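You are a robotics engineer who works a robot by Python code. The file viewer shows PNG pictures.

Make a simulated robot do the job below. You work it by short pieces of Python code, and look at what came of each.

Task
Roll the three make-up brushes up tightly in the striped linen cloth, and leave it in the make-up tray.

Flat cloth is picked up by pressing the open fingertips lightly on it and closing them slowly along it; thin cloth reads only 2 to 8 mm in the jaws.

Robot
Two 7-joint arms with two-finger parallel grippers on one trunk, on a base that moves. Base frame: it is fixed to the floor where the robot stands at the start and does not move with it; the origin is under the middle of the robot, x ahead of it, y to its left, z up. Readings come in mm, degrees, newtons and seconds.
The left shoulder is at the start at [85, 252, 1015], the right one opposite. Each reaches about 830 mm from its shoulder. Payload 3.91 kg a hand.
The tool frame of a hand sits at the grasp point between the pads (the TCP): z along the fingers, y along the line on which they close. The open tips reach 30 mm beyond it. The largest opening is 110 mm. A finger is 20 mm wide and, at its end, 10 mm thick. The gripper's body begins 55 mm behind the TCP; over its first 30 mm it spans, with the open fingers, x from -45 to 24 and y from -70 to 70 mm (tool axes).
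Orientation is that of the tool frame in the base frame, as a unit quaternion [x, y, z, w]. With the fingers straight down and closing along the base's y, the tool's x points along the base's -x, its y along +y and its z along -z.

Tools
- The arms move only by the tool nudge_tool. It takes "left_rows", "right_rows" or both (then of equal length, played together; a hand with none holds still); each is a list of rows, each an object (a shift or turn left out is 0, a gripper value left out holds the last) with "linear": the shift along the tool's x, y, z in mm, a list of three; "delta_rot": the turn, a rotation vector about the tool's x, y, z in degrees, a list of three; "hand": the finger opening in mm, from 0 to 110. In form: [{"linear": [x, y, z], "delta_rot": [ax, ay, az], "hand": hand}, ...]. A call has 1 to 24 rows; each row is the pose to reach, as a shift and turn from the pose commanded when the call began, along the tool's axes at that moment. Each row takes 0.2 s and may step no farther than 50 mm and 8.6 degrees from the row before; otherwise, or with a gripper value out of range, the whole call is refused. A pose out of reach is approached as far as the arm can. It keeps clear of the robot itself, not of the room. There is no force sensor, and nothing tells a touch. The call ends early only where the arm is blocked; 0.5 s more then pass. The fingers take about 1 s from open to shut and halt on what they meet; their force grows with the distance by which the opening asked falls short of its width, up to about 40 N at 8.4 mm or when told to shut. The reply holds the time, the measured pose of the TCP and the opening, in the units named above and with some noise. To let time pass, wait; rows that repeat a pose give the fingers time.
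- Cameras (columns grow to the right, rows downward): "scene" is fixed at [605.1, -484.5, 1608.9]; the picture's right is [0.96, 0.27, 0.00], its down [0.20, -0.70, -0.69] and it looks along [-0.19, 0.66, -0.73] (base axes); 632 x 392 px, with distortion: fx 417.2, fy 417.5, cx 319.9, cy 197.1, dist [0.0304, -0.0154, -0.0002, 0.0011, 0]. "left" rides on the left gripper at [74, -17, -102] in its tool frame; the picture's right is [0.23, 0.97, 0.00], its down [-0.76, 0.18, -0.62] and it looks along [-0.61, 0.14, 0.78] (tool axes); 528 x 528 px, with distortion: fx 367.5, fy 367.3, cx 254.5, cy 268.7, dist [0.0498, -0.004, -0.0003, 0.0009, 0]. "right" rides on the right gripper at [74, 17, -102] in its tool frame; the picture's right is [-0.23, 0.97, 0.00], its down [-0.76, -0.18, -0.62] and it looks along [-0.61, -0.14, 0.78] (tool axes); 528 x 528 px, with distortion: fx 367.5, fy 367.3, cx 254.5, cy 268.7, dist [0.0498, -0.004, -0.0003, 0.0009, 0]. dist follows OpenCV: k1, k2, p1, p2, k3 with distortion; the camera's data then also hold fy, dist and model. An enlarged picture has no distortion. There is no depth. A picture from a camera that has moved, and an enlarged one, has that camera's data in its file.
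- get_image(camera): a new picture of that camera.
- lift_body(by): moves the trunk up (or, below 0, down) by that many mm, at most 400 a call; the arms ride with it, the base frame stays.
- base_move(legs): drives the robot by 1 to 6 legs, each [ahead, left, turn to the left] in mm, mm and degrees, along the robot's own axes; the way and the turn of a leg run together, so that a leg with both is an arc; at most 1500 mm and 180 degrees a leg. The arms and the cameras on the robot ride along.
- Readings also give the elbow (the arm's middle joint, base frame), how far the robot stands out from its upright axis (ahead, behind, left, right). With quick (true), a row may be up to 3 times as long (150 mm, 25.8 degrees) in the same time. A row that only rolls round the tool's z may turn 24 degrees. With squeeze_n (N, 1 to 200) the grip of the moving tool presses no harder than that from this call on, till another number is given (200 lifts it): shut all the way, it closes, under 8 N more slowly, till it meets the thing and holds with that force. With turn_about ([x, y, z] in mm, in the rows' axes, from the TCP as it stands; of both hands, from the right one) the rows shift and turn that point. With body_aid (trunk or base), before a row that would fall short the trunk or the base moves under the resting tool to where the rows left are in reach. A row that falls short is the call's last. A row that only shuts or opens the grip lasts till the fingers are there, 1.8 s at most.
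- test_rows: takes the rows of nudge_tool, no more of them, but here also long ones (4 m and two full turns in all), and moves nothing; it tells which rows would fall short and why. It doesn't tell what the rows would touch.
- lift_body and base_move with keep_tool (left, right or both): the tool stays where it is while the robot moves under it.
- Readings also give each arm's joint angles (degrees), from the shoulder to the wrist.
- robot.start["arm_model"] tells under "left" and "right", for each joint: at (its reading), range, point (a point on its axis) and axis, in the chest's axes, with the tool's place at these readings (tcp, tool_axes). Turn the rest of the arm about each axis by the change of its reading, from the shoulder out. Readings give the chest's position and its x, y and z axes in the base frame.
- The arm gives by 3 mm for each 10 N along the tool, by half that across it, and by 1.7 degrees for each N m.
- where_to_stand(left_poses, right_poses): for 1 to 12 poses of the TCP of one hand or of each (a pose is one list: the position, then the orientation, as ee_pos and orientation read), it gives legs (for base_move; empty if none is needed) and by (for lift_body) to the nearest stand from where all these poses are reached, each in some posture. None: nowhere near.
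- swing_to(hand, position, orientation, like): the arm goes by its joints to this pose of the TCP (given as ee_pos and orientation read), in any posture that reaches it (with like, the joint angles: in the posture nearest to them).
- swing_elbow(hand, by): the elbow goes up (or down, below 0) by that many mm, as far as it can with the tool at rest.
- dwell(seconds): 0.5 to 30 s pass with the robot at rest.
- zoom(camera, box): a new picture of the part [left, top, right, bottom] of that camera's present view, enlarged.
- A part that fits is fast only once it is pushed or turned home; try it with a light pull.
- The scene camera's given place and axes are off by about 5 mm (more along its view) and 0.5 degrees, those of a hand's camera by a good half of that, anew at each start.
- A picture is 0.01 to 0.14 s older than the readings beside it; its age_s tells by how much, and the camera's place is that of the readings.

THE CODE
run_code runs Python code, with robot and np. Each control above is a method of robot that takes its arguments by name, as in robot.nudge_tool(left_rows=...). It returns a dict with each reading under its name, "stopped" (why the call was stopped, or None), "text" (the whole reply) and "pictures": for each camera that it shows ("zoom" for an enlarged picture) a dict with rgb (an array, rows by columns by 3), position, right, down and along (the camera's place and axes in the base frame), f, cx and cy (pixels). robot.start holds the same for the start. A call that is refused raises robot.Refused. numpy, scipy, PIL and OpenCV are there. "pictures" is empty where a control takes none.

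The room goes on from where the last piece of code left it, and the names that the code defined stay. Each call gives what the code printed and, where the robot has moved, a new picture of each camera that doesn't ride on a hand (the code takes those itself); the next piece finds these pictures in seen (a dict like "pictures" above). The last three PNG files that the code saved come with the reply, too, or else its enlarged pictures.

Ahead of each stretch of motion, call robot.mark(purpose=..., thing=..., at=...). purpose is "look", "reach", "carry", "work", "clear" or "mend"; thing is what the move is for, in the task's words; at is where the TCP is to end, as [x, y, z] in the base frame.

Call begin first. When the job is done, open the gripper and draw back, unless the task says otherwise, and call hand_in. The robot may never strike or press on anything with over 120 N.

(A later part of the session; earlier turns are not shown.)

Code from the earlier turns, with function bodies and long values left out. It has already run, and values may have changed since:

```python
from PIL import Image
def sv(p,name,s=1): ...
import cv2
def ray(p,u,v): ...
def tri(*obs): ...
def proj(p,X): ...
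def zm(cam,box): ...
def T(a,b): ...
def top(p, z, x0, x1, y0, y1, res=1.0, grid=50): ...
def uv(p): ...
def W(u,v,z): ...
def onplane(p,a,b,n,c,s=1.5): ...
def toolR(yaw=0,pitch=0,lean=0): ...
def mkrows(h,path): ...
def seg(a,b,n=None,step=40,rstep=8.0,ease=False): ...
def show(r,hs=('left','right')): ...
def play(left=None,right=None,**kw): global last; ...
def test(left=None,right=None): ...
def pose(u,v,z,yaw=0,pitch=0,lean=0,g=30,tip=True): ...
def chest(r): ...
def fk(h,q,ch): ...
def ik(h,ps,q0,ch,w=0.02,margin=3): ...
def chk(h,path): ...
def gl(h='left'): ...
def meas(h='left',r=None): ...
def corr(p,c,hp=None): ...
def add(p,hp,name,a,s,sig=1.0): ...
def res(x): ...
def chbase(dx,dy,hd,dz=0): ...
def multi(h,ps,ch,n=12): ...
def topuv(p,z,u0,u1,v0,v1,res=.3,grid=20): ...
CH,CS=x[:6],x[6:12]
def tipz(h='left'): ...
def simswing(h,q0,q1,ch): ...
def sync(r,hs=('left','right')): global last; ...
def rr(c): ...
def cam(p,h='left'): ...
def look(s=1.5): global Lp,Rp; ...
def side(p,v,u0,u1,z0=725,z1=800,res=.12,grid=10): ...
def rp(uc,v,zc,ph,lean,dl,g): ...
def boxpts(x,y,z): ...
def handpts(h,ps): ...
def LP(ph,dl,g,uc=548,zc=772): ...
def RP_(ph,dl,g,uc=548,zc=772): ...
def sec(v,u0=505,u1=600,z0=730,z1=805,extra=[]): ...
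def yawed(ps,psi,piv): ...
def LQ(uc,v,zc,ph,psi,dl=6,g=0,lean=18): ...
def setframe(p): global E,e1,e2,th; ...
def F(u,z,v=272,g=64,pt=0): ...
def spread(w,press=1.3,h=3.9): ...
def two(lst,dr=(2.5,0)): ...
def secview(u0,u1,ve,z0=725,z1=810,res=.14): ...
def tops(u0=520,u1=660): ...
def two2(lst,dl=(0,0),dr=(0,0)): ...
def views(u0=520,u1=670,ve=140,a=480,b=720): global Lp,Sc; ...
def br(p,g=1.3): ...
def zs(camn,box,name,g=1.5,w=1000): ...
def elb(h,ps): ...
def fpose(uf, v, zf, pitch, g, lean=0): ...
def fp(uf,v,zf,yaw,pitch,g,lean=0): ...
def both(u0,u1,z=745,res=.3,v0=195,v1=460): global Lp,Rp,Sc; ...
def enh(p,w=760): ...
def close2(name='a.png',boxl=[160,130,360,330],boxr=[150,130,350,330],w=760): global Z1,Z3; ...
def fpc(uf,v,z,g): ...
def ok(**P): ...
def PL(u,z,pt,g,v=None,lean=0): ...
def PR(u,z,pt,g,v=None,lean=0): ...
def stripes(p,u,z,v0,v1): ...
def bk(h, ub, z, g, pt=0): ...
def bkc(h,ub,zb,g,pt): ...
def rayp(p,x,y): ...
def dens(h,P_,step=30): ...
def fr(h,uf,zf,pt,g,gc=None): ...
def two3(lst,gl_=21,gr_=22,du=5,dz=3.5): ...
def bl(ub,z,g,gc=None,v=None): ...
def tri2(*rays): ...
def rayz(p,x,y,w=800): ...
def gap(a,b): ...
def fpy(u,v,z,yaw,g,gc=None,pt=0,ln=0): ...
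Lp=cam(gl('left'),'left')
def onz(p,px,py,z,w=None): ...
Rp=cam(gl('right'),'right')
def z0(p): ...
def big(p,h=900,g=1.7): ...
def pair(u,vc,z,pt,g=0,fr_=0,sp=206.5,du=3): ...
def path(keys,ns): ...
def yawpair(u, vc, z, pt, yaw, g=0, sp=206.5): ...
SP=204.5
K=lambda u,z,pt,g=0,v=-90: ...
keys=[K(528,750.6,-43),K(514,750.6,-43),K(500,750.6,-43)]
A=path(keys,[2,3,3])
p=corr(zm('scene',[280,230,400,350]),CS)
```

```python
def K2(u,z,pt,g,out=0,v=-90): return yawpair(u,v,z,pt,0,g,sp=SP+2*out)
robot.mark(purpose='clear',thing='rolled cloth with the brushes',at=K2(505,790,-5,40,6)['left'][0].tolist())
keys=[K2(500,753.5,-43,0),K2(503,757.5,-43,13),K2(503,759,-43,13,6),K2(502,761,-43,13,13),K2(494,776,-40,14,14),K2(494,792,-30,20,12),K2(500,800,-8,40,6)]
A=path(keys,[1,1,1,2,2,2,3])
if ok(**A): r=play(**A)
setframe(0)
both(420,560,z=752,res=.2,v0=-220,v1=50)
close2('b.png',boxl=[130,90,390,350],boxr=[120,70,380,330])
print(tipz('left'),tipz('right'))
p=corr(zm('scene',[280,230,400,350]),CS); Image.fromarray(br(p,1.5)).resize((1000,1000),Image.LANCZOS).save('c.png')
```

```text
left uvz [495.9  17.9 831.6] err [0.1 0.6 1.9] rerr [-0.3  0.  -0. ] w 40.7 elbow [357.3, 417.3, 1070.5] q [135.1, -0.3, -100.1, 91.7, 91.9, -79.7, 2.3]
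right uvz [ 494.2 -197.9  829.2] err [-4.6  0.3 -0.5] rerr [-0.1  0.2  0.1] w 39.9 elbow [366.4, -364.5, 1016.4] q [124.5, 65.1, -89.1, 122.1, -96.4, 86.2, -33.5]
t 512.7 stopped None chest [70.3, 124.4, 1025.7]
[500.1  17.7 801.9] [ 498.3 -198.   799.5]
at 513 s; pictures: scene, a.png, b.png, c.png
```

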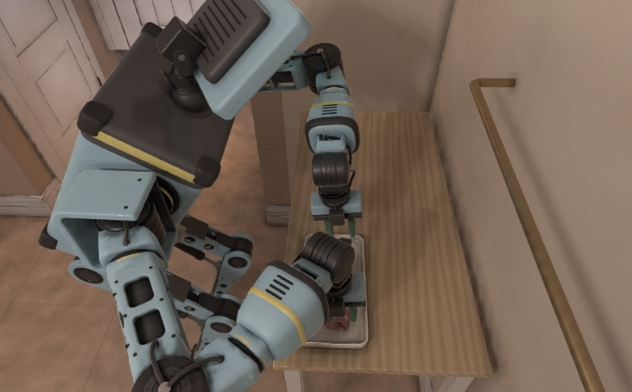

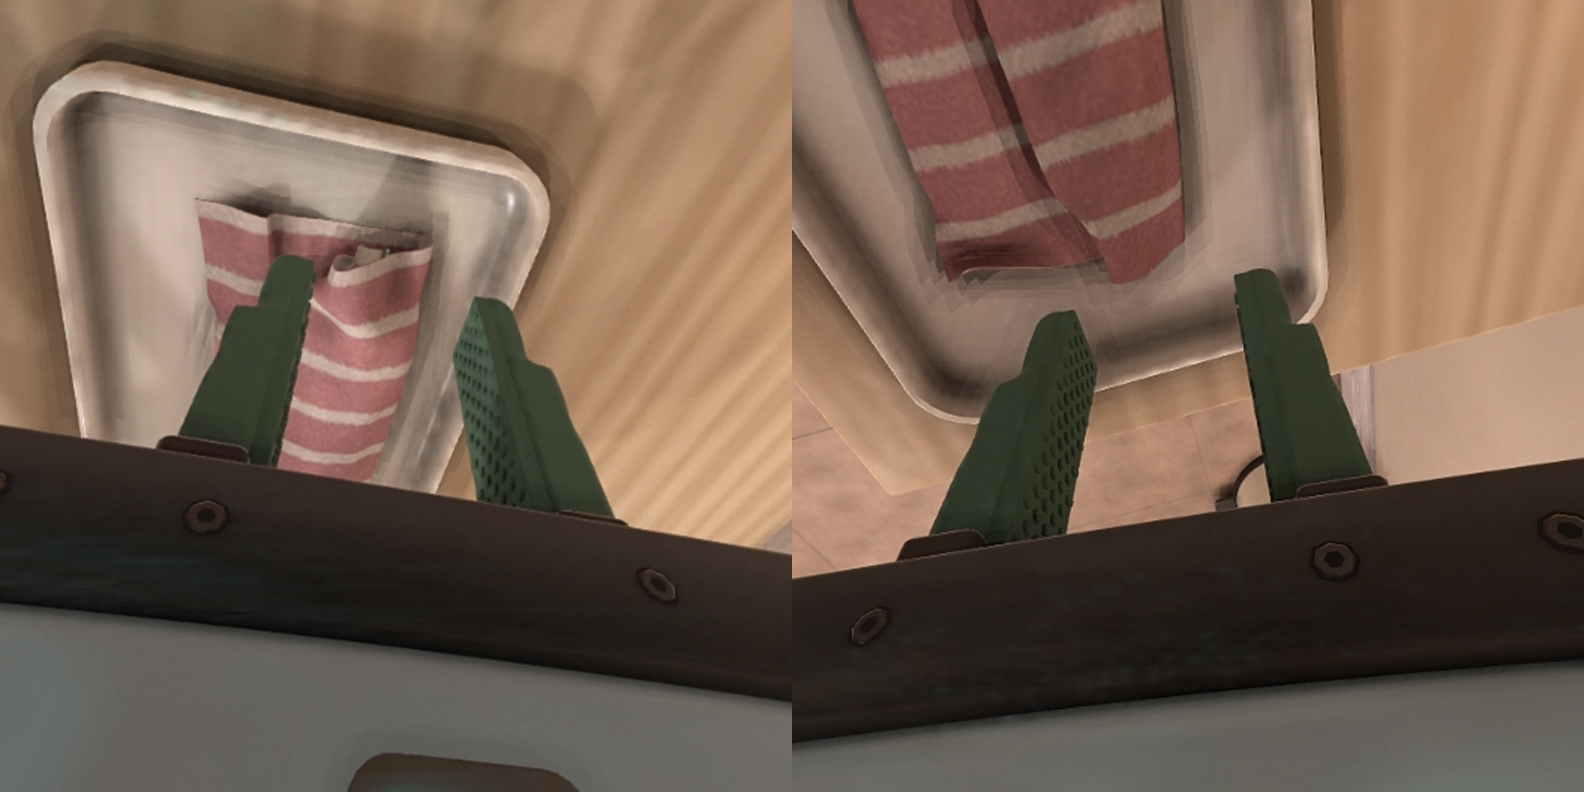

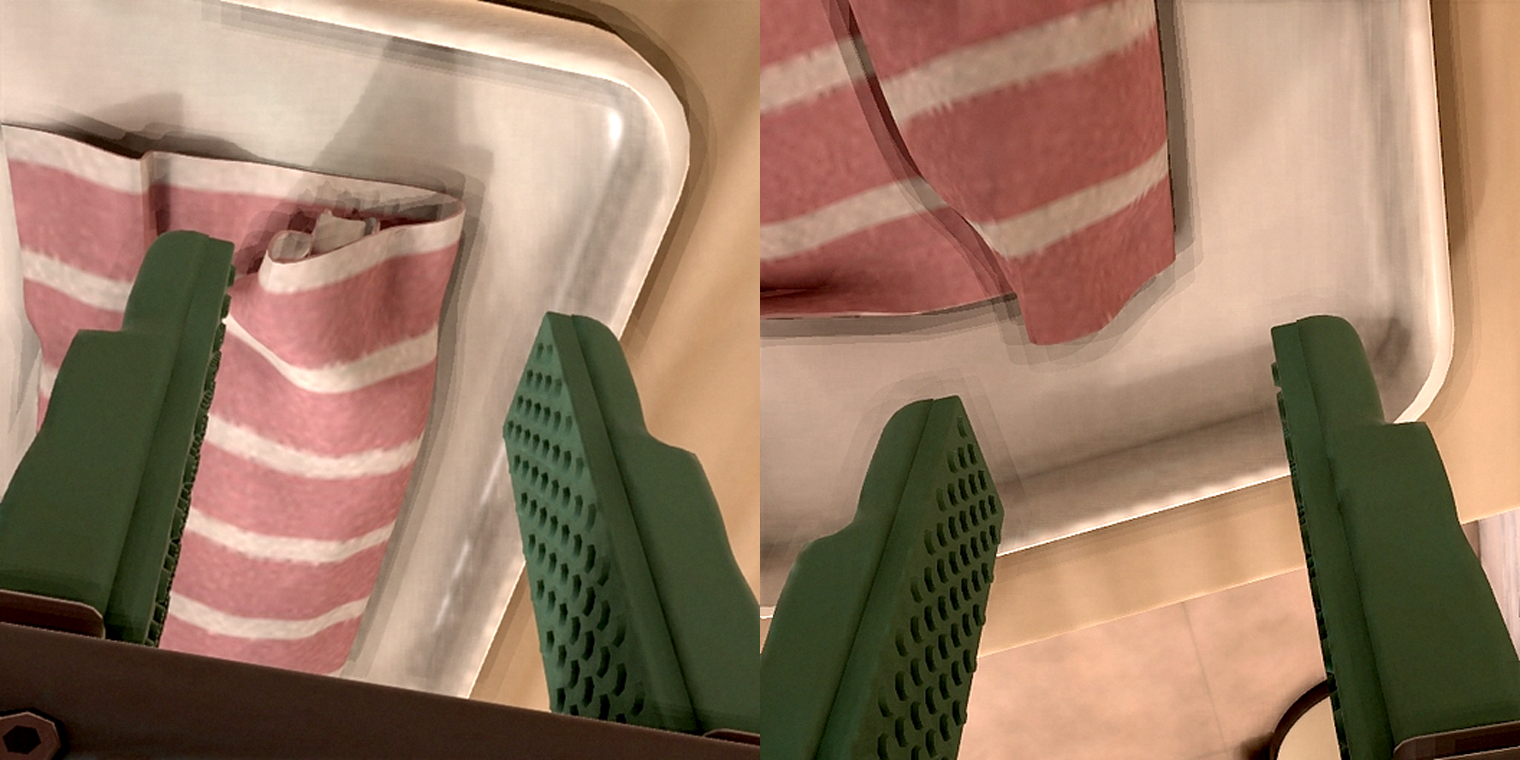

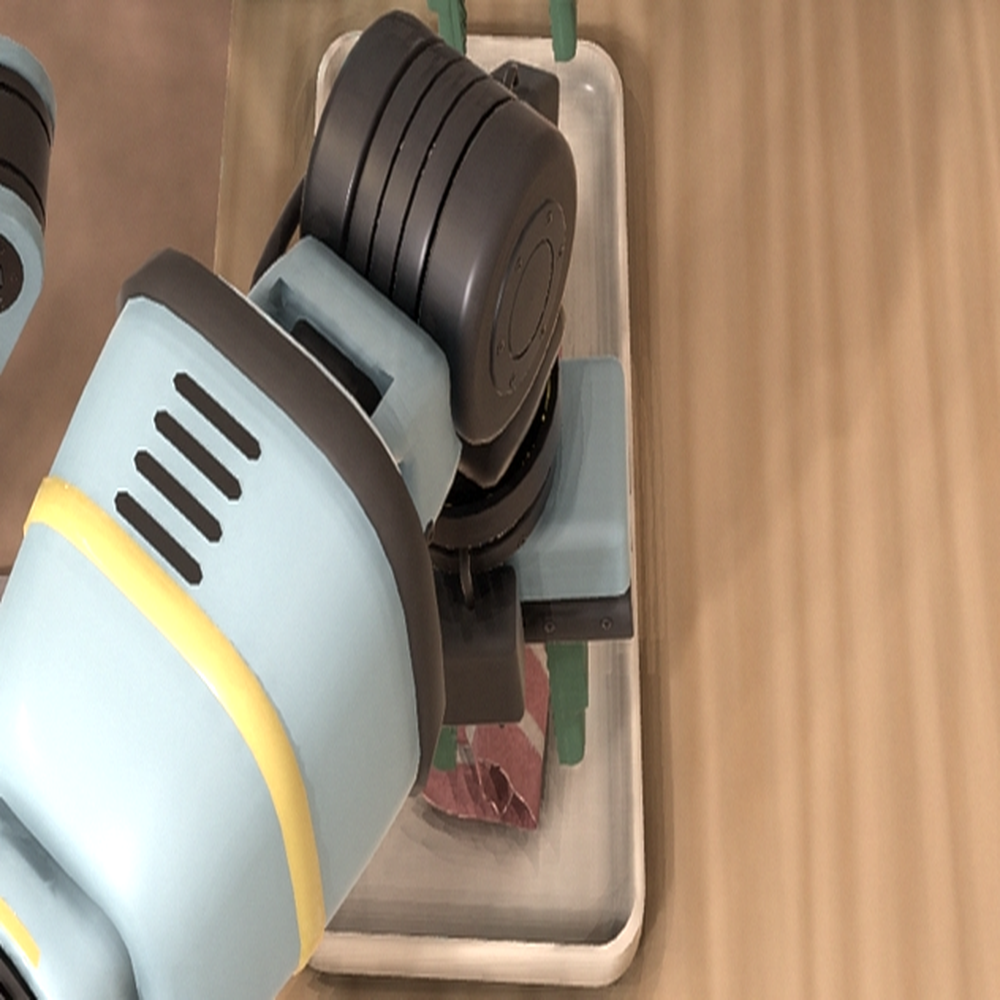

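```python
Image.fromarray(cv2.convertScaleAbs(np.hstack([topuv(Lp,752,420,560,-100,50,.2,10),topuv(Rp,752,420,560,-230,-80,.2,10)]),alpha=1.3)).save('a.png')
Image.fromarray(cv2.convertScaleAbs(secview(440,540,-187,z0=730,z1=800,res=.1),alpha=1.5)).save('b.png')
Z1=zm('left',[205,135,305,215]); Image.fromarray(enh(Z1,1000)).save('c.png')
```

```text
at 513 s; pictures: a.png, b.png, c.png
```

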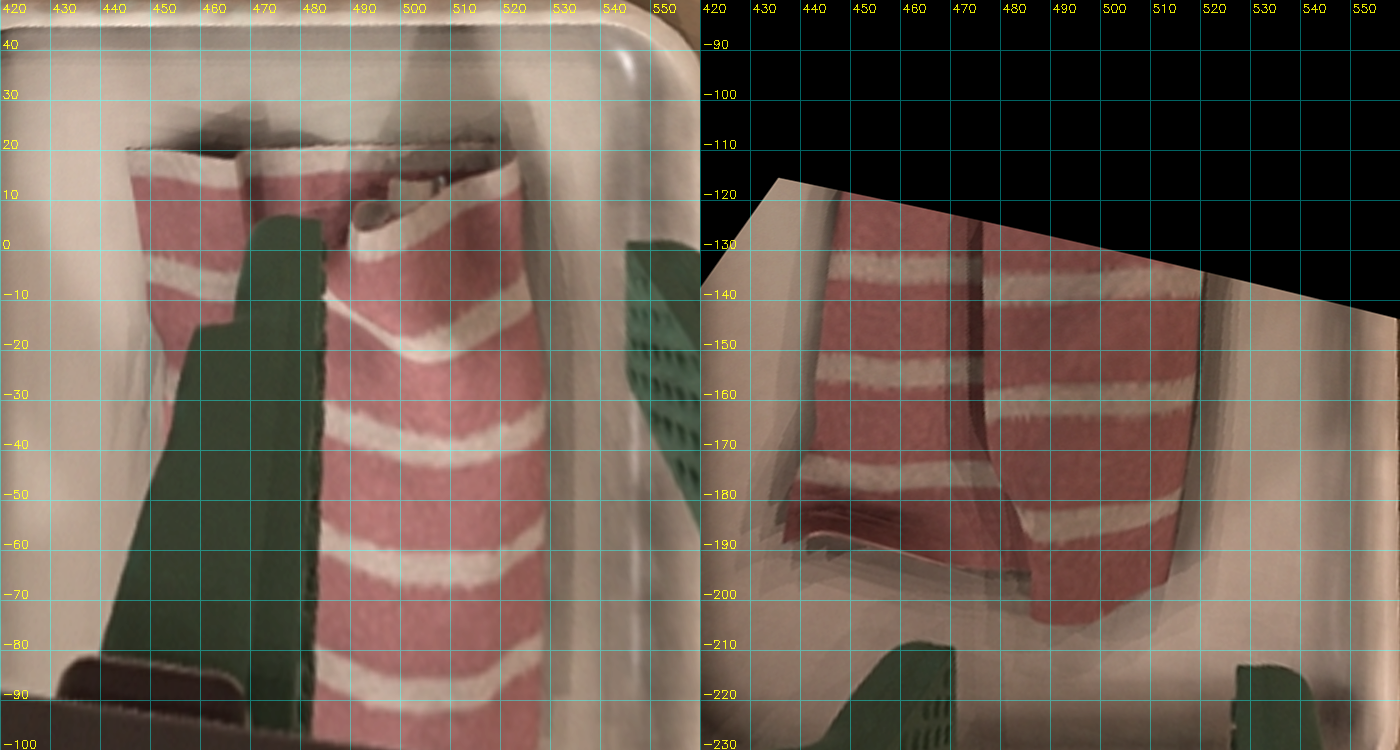

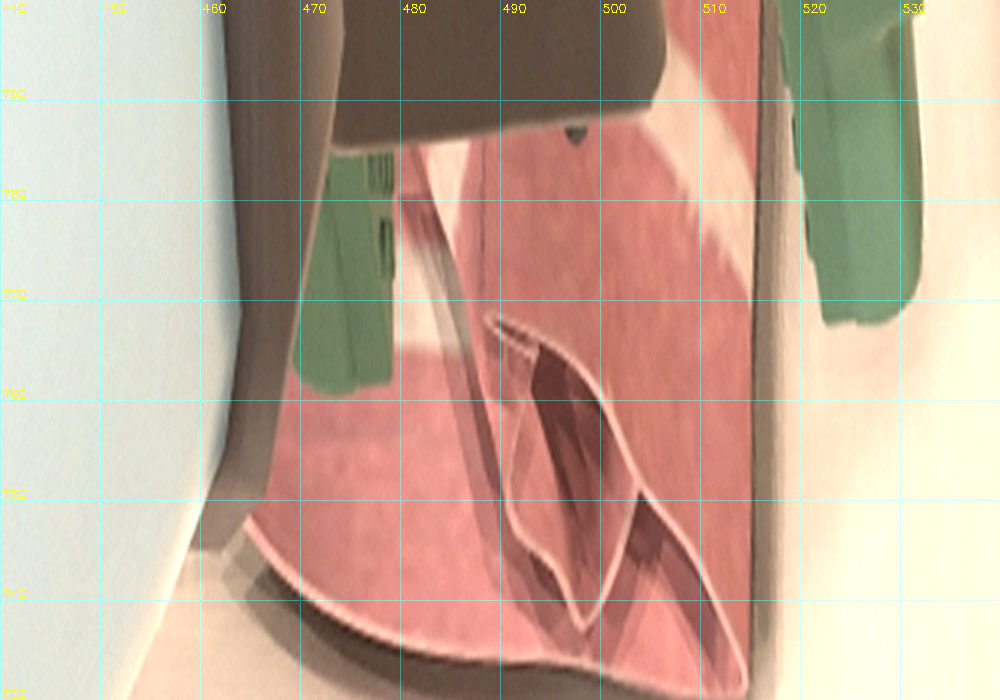

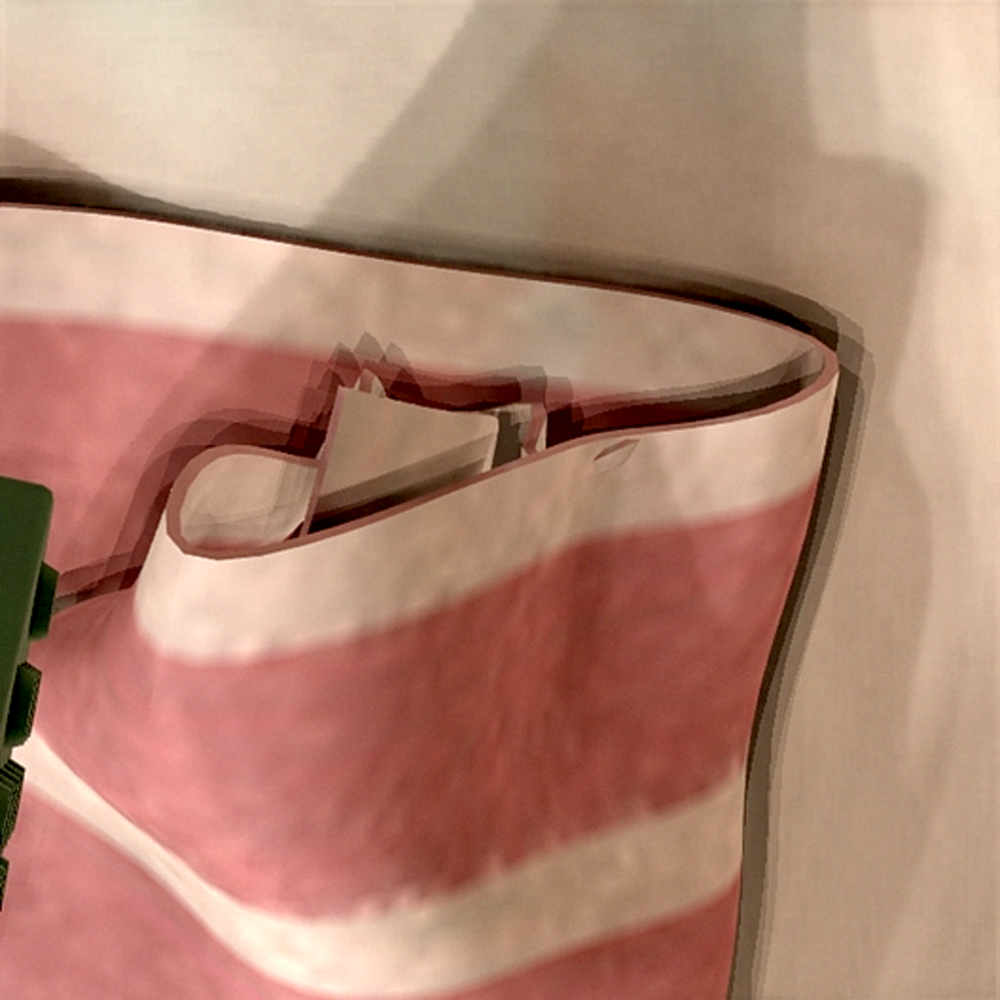

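```python
setframe(0)
def RL(cu,cz,pt,g,d=5,gc=None,dl=1.0,dr=1.5):
    # tips placed so that the roll centre (cu,cz) lies d mm up the tool axis
    s,c=np.sin(np.radians(pt)),np.cos(np.radians(pt))
    o=dict(left=pose(cu-d*s+dl,-19.5,cz-d*c,0,pt,0,g),right=pose(cu-d*s+dr,-168,cz-d*c,0,pt,0,g))
    if gc is not None:
        for h in o: o[h][2]=gc
    return o
k1=RL(500,796,20,56); k2=RL(500,763.5,20,56)
robot.mark(purpose='reach',thing='rolled cloth with the brushes',at=k2['left'][0].tolist())
A=path([k1,k2],[5,4])
print(gap(k2['left'],k2['right']), ok(**path([k1,k2,RL(500,759,20,33),RL(482,766,-40,33)],[5,4,2,8])))
if ok(**A): r=play(**A)
both(420,560,z=757,res=.2,v0=-220,v1=50)
close2('b.png',boxl=[130,90,390,350],boxr=[120,70,380,330])
print(tipz('left'),tipz('right'))
```

```text
20.1 True
left uvz [510.8 -16.6 786.4] err [ 1.2  2.9 -0.6] rerr [-0.2 -0.1 -0.1] w 55.7 elbow [362.5, 347.0, 997.5] q [121.6, -12.2, -95.4, 55.2, 108.6, -91.9, -22.5]
right uvz [ 507.7 -166.2  786.2] err [-2.4  1.8 -0.8] rerr [-0.2 -0.1  0.1] w 56.1 elbow [429.2, -285.2, 996.6] q [120.3, 48.5, -92.8, 98.1, -78.9, 97.5, -40.6]
t 514.9 stopped None chest [70.3, 124.5, 1029.2]
[500.6 -16.7 758.2] [ 497.5 -166.3  758. ]
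at 515 s; pictures: scene, a.png, b.png
```

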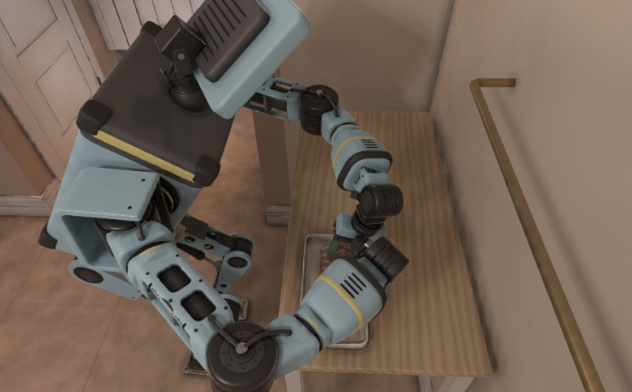

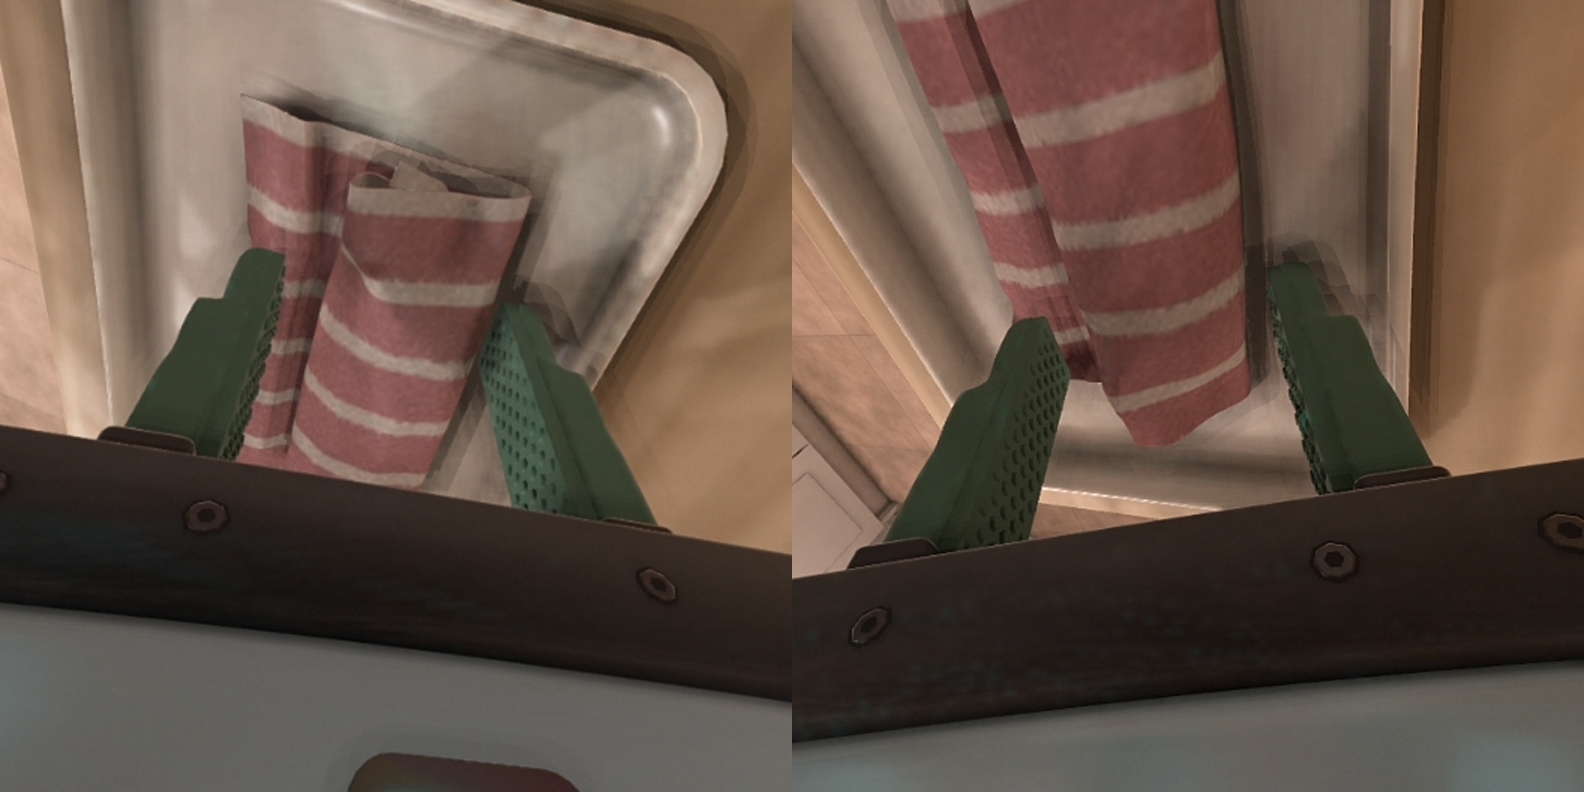

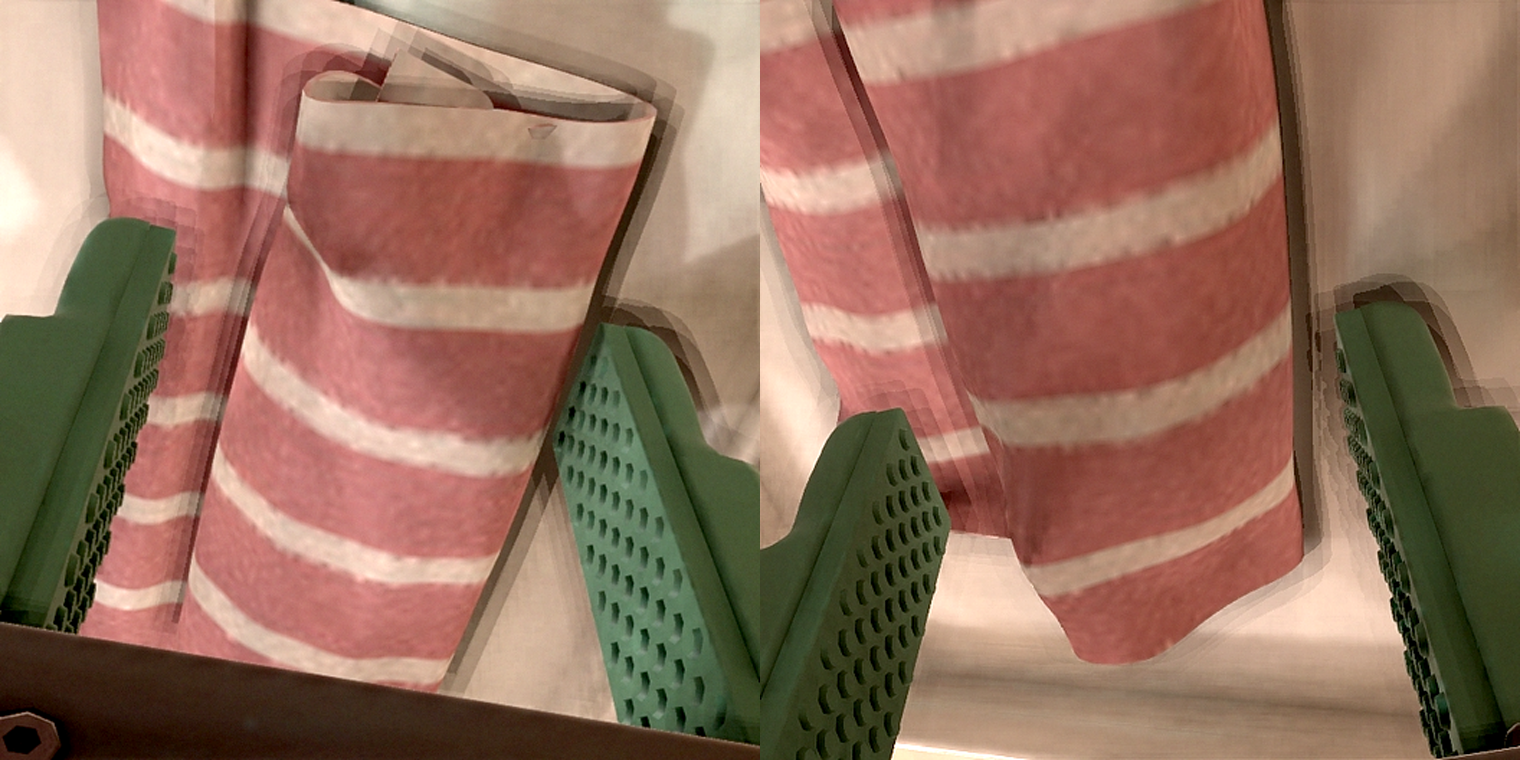

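```python
robot.mark(purpose='work',thing='rolled cloth with the brushes',at=RL(482,766,-40,33)['left'][0].tolist())
keys=[RL(499,761,20,48),RL(498,759,19,40),RL(498,758,18,33),RL(498,757.5,18,29)]
for k in keys: k['right'][0]=k['right'][0]+W(0,-1.5,0)-W(0,0,0)
A=path(keys,[1,1,1,1])
r=play(**A,squeeze_n=4)
both(420,560,z=757,res=.2,v0=-220,v1=50)
close2('b.png',boxl=[130,90,390,350],boxr=[120,70,380,330])
print(tipz('left'),tipz('right'))
```

```text
left uvz [508.  -17.3 782. ] err [1.3 2.2 0.7] rerr [-0.   0.2 -0.1] w 27.9 elbow [361.0, 352.3, 997.4] q [121.5, -11.6, -95.9, 57.7, 107.1, -90.2, -20.9]
right uvz [ 505.  -168.   781.3] err [-2.2  1.5  0. ] rerr [0.  0.2 0.3] w 28.2 elbow [424.8, -295.8, 994.6] q [119.8, 49.6, -92.7, 99.8, -80.4, 95.9, -40.3]
t 517.0 stopped None chest [70.1, 124.5, 1029.2]
[498.7 -17.3 753.5] [ 495.6 -168.   752.8]
at 517 s; pictures: scene, a.png, b.png
```

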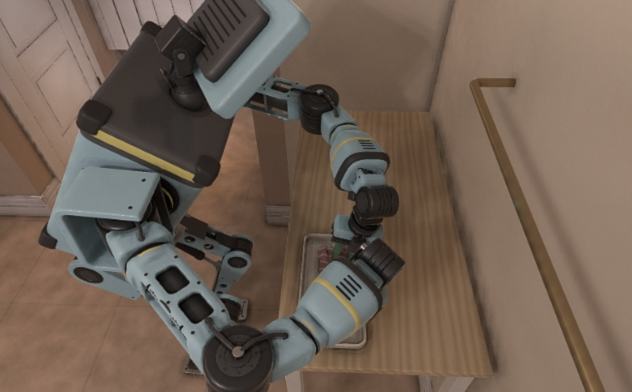

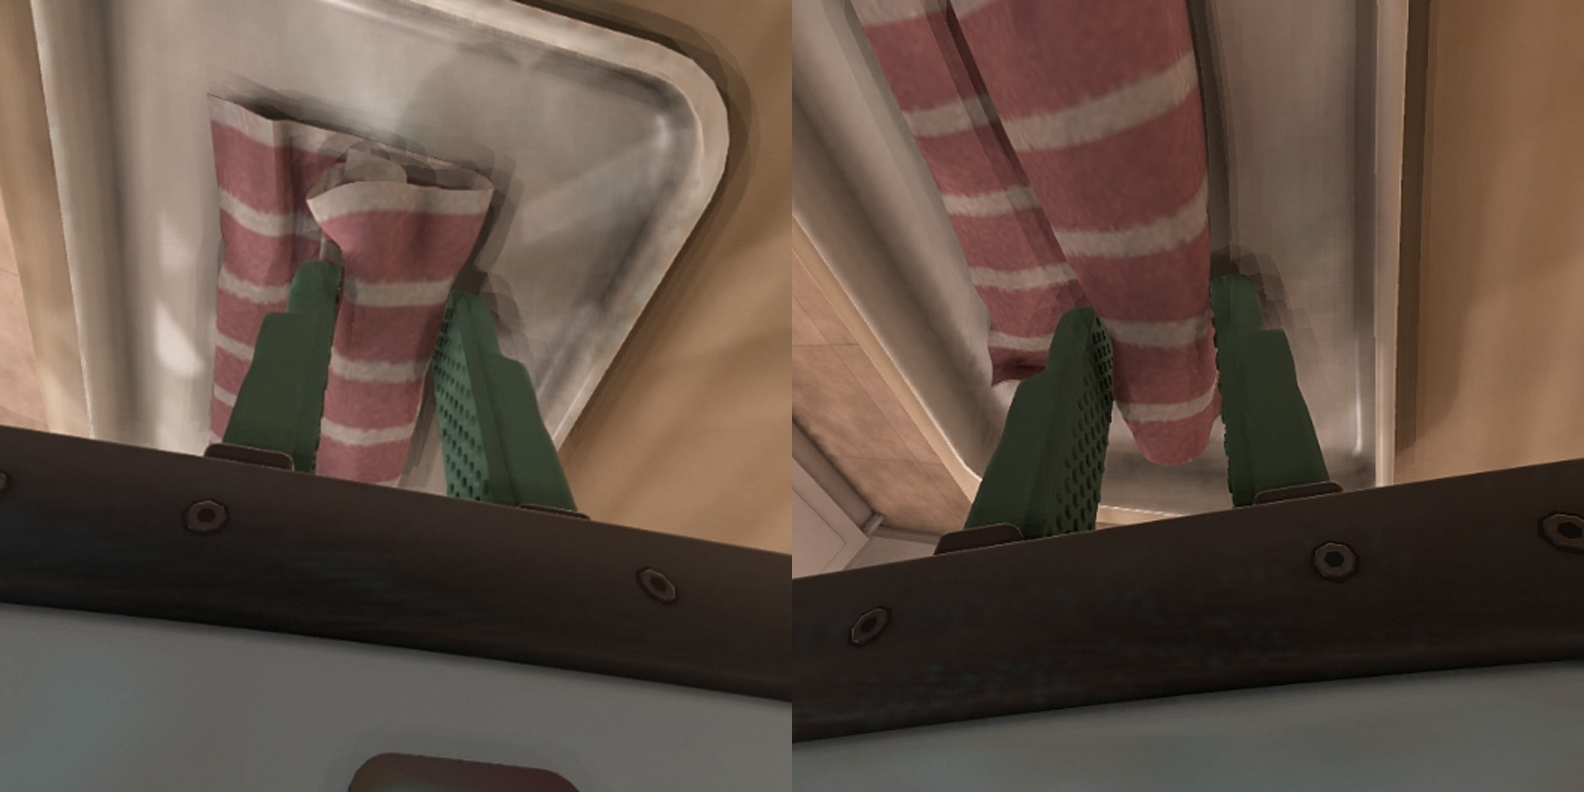

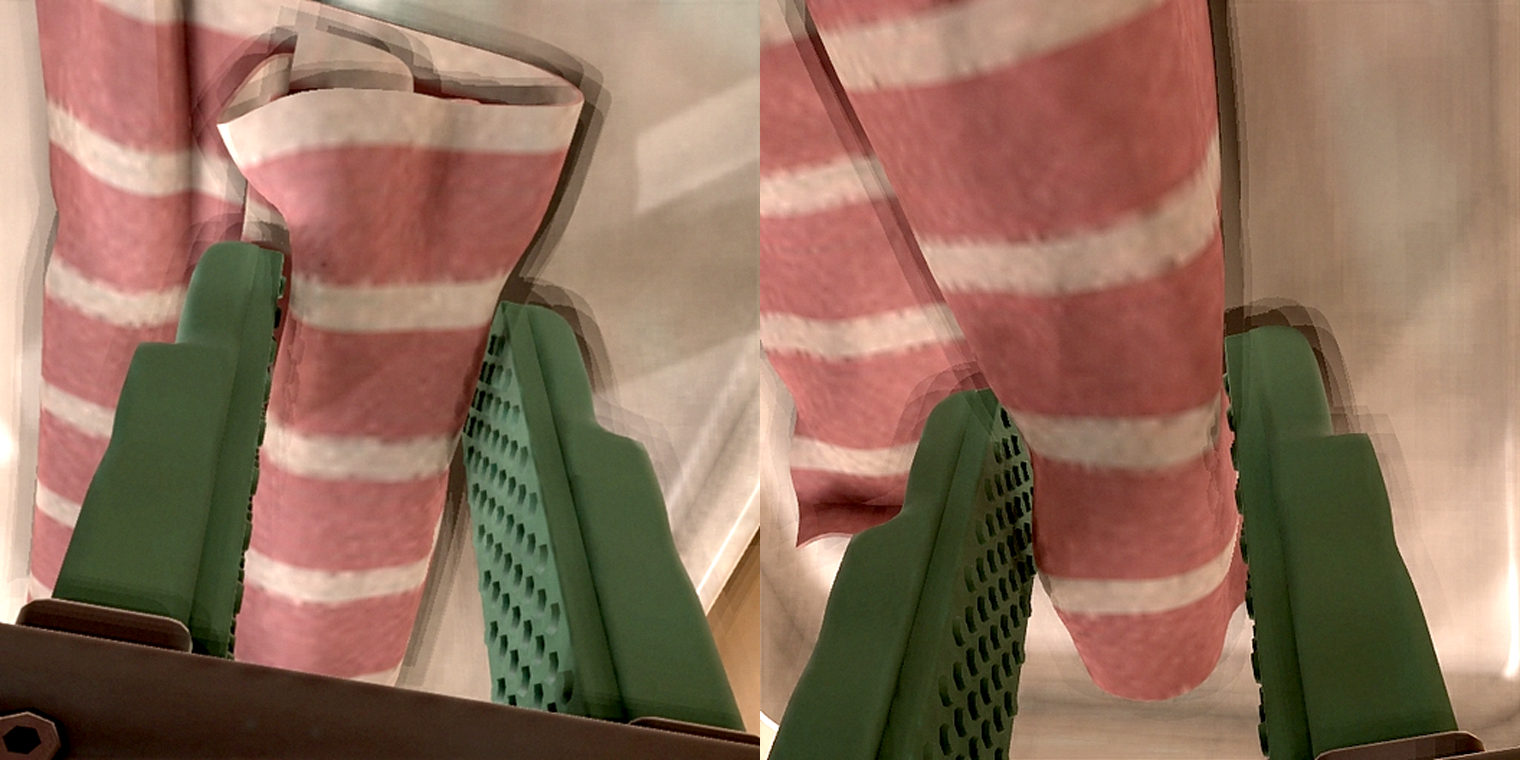

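```python
def RL2(cu,cz,pt,g,d=9):
    k=RL(cu,cz,pt,g,d); k['right'][0]=k['right'][0]+W(0,-1.5,0)-W(0,0,0); return k
keys=[RL2(499.2-15*(18-pt)/60,np.interp(pt,[-42,-20,0,18],[769,764,761,761.3]),pt,29) for pt in (13,8,2,-4,-10,-16,-22,-28,-33,-38,-42)]
A=path(keys,[1]*len(keys))
if ok(**A): r=play(**A)
both(420,560,z=757,res=.2,v0=-220,v1=50)
close2('b.png',boxl=[130,90,390,350],boxr=[120,70,380,330])
print(tipz('left'),tipz('right'))
p=corr(zm('scene',[280,230,400,350]),CS); Image.fromarray(br(p,1.5)).resize((1000,int(1000*p['rgb'].shape[0]/p['rgb'].shape[1])),Image.LANCZOS).save('c.png')
```

```text
left uvz [471.5 -17.5 788.2] err [0.4 2.  3.6] rerr [-0.4 -0.1 -0.2] w 28.4 elbow [363.2, 361.2, 1003.1] q [124.0, -10.1, -104.2, 102.5, 47.9, -94.7, 26.8]
right uvz [ 472.4 -168.1  784.6] err [ 0.8  1.4 -0. ] rerr [0.2 2.7 0.2] w 28.3 elbow [336.1, -384.8, 983.1] q [112.3, 71.0, -97.6, 144.0, -147.8, 73.4, -7.5]
t 520.3 stopped None chest [70.2, 125.8, 1028.0]
[491.6 -17.8 765.9] [ 491.4 -167.9  761.4]
at 520 s; pictures: scene, a.png, b.png, c.png
```

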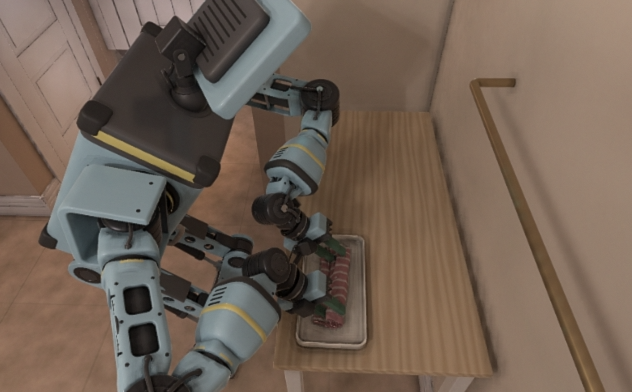

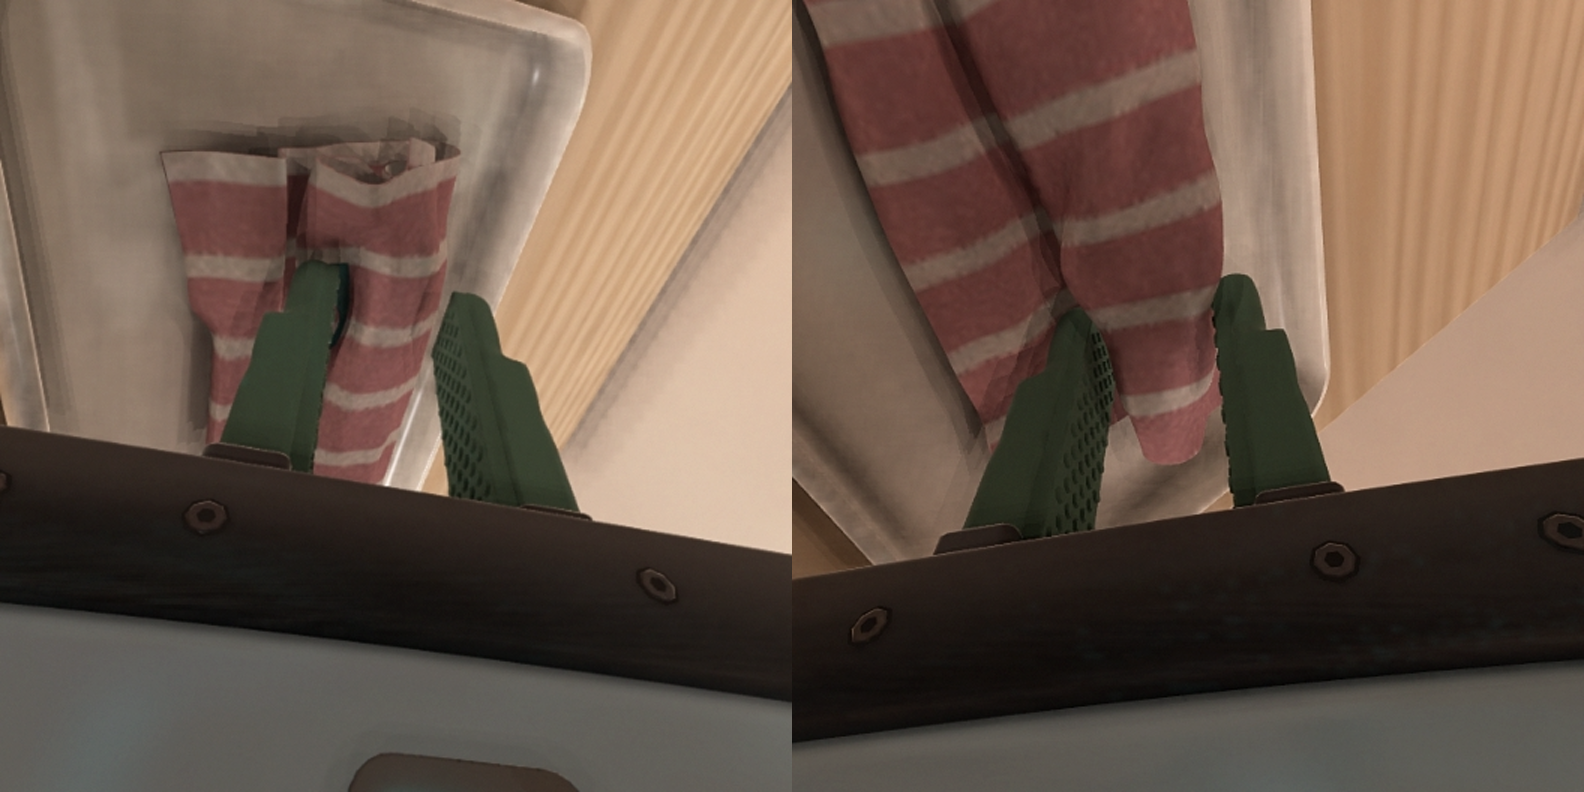

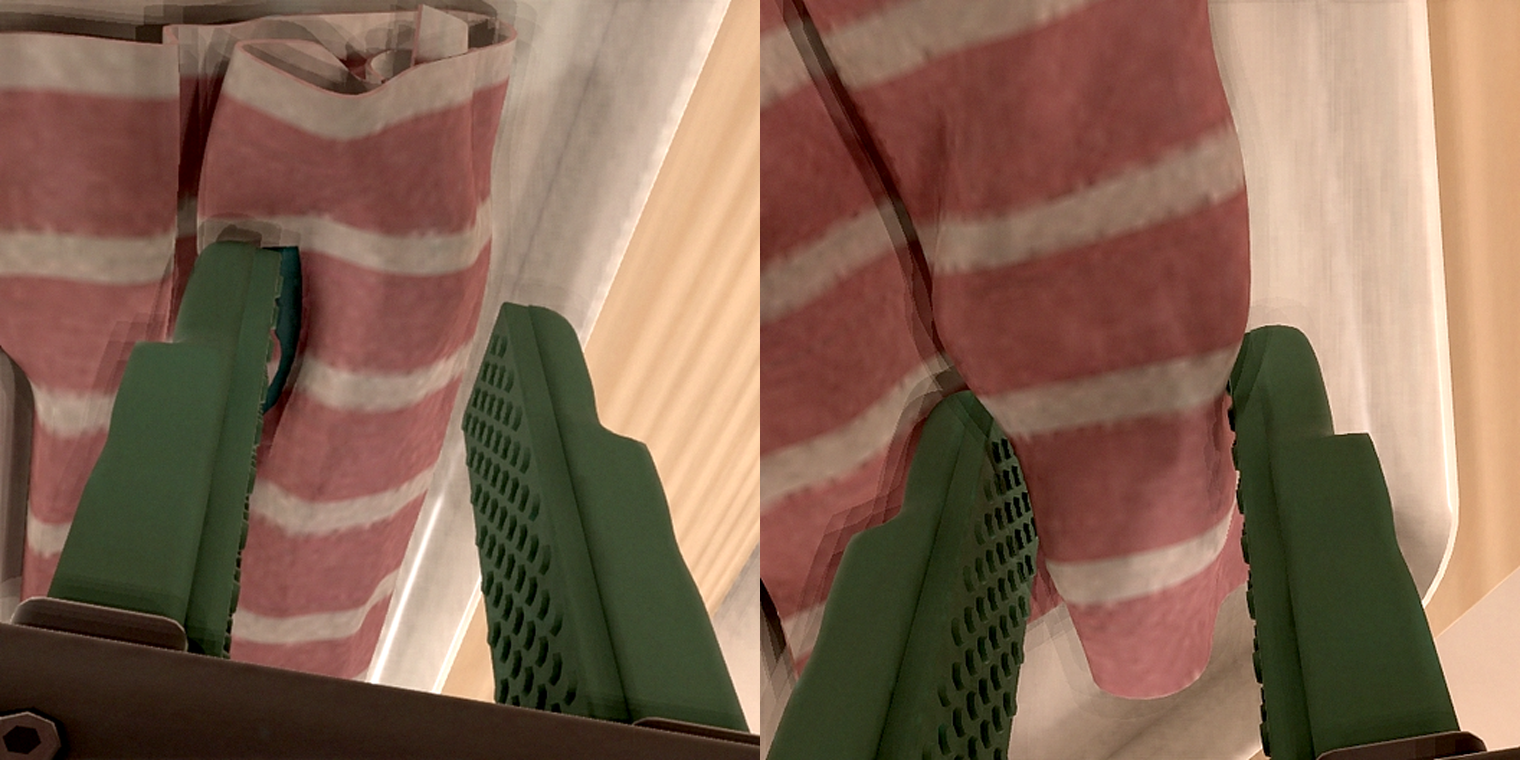

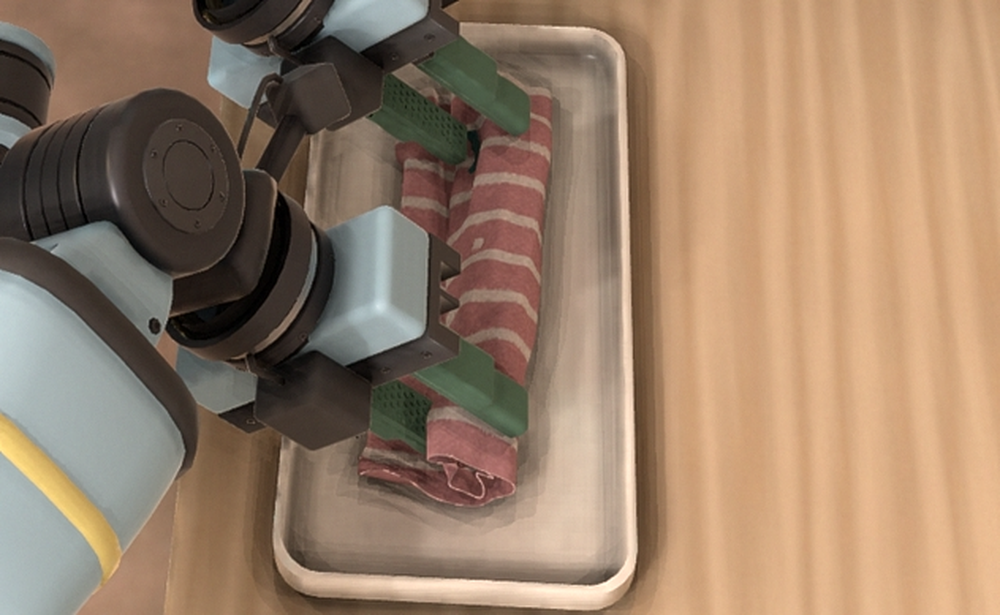

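```python
robot.mark(purpose='mend',thing='rolled cloth with the brushes',at=PL(488,785,-38,29,v=-19)[0].tolist())
P=[PL(489,769,-42,29,v=-19.5),PL(486,777,-41,29,v=-19.5),PL(486,787,-38,29,v=-19.5)]
r=play(left=P)
both(420,560,z=757,res=.2,v0=-220,v1=50)
close2('b.png',boxl=[130,90,390,350],boxr=[120,70,380,330])
print(tipz('left'),tipz('right'))
p=corr(zm('scene',[300,235,375,340]),CS); Image.fromarray(br(p,1.5)).resize((800,int(800*p['rgb'].shape[0]/p['rgb'].shape[1])),Image.LANCZOS).save('c.png')
```

```text
left uvz [468.5 -16.8 813. ] err [1.  2.7 2.4] rerr [-0.1 -0.2 -0. ] w 28.9 elbow [363.8, 367.0, 1016.4] q [125.3, -8.9, -99.6, 102.9, 53.2, -95.8, 23.6]
t 521.5 stopped None chest [70.3, 125.9, 1028.1]
[487.1 -16.9 789.4] [ 491.3 -168.   761.4]
at 525 s; pictures: scene, a.png, b.png, c.png
```

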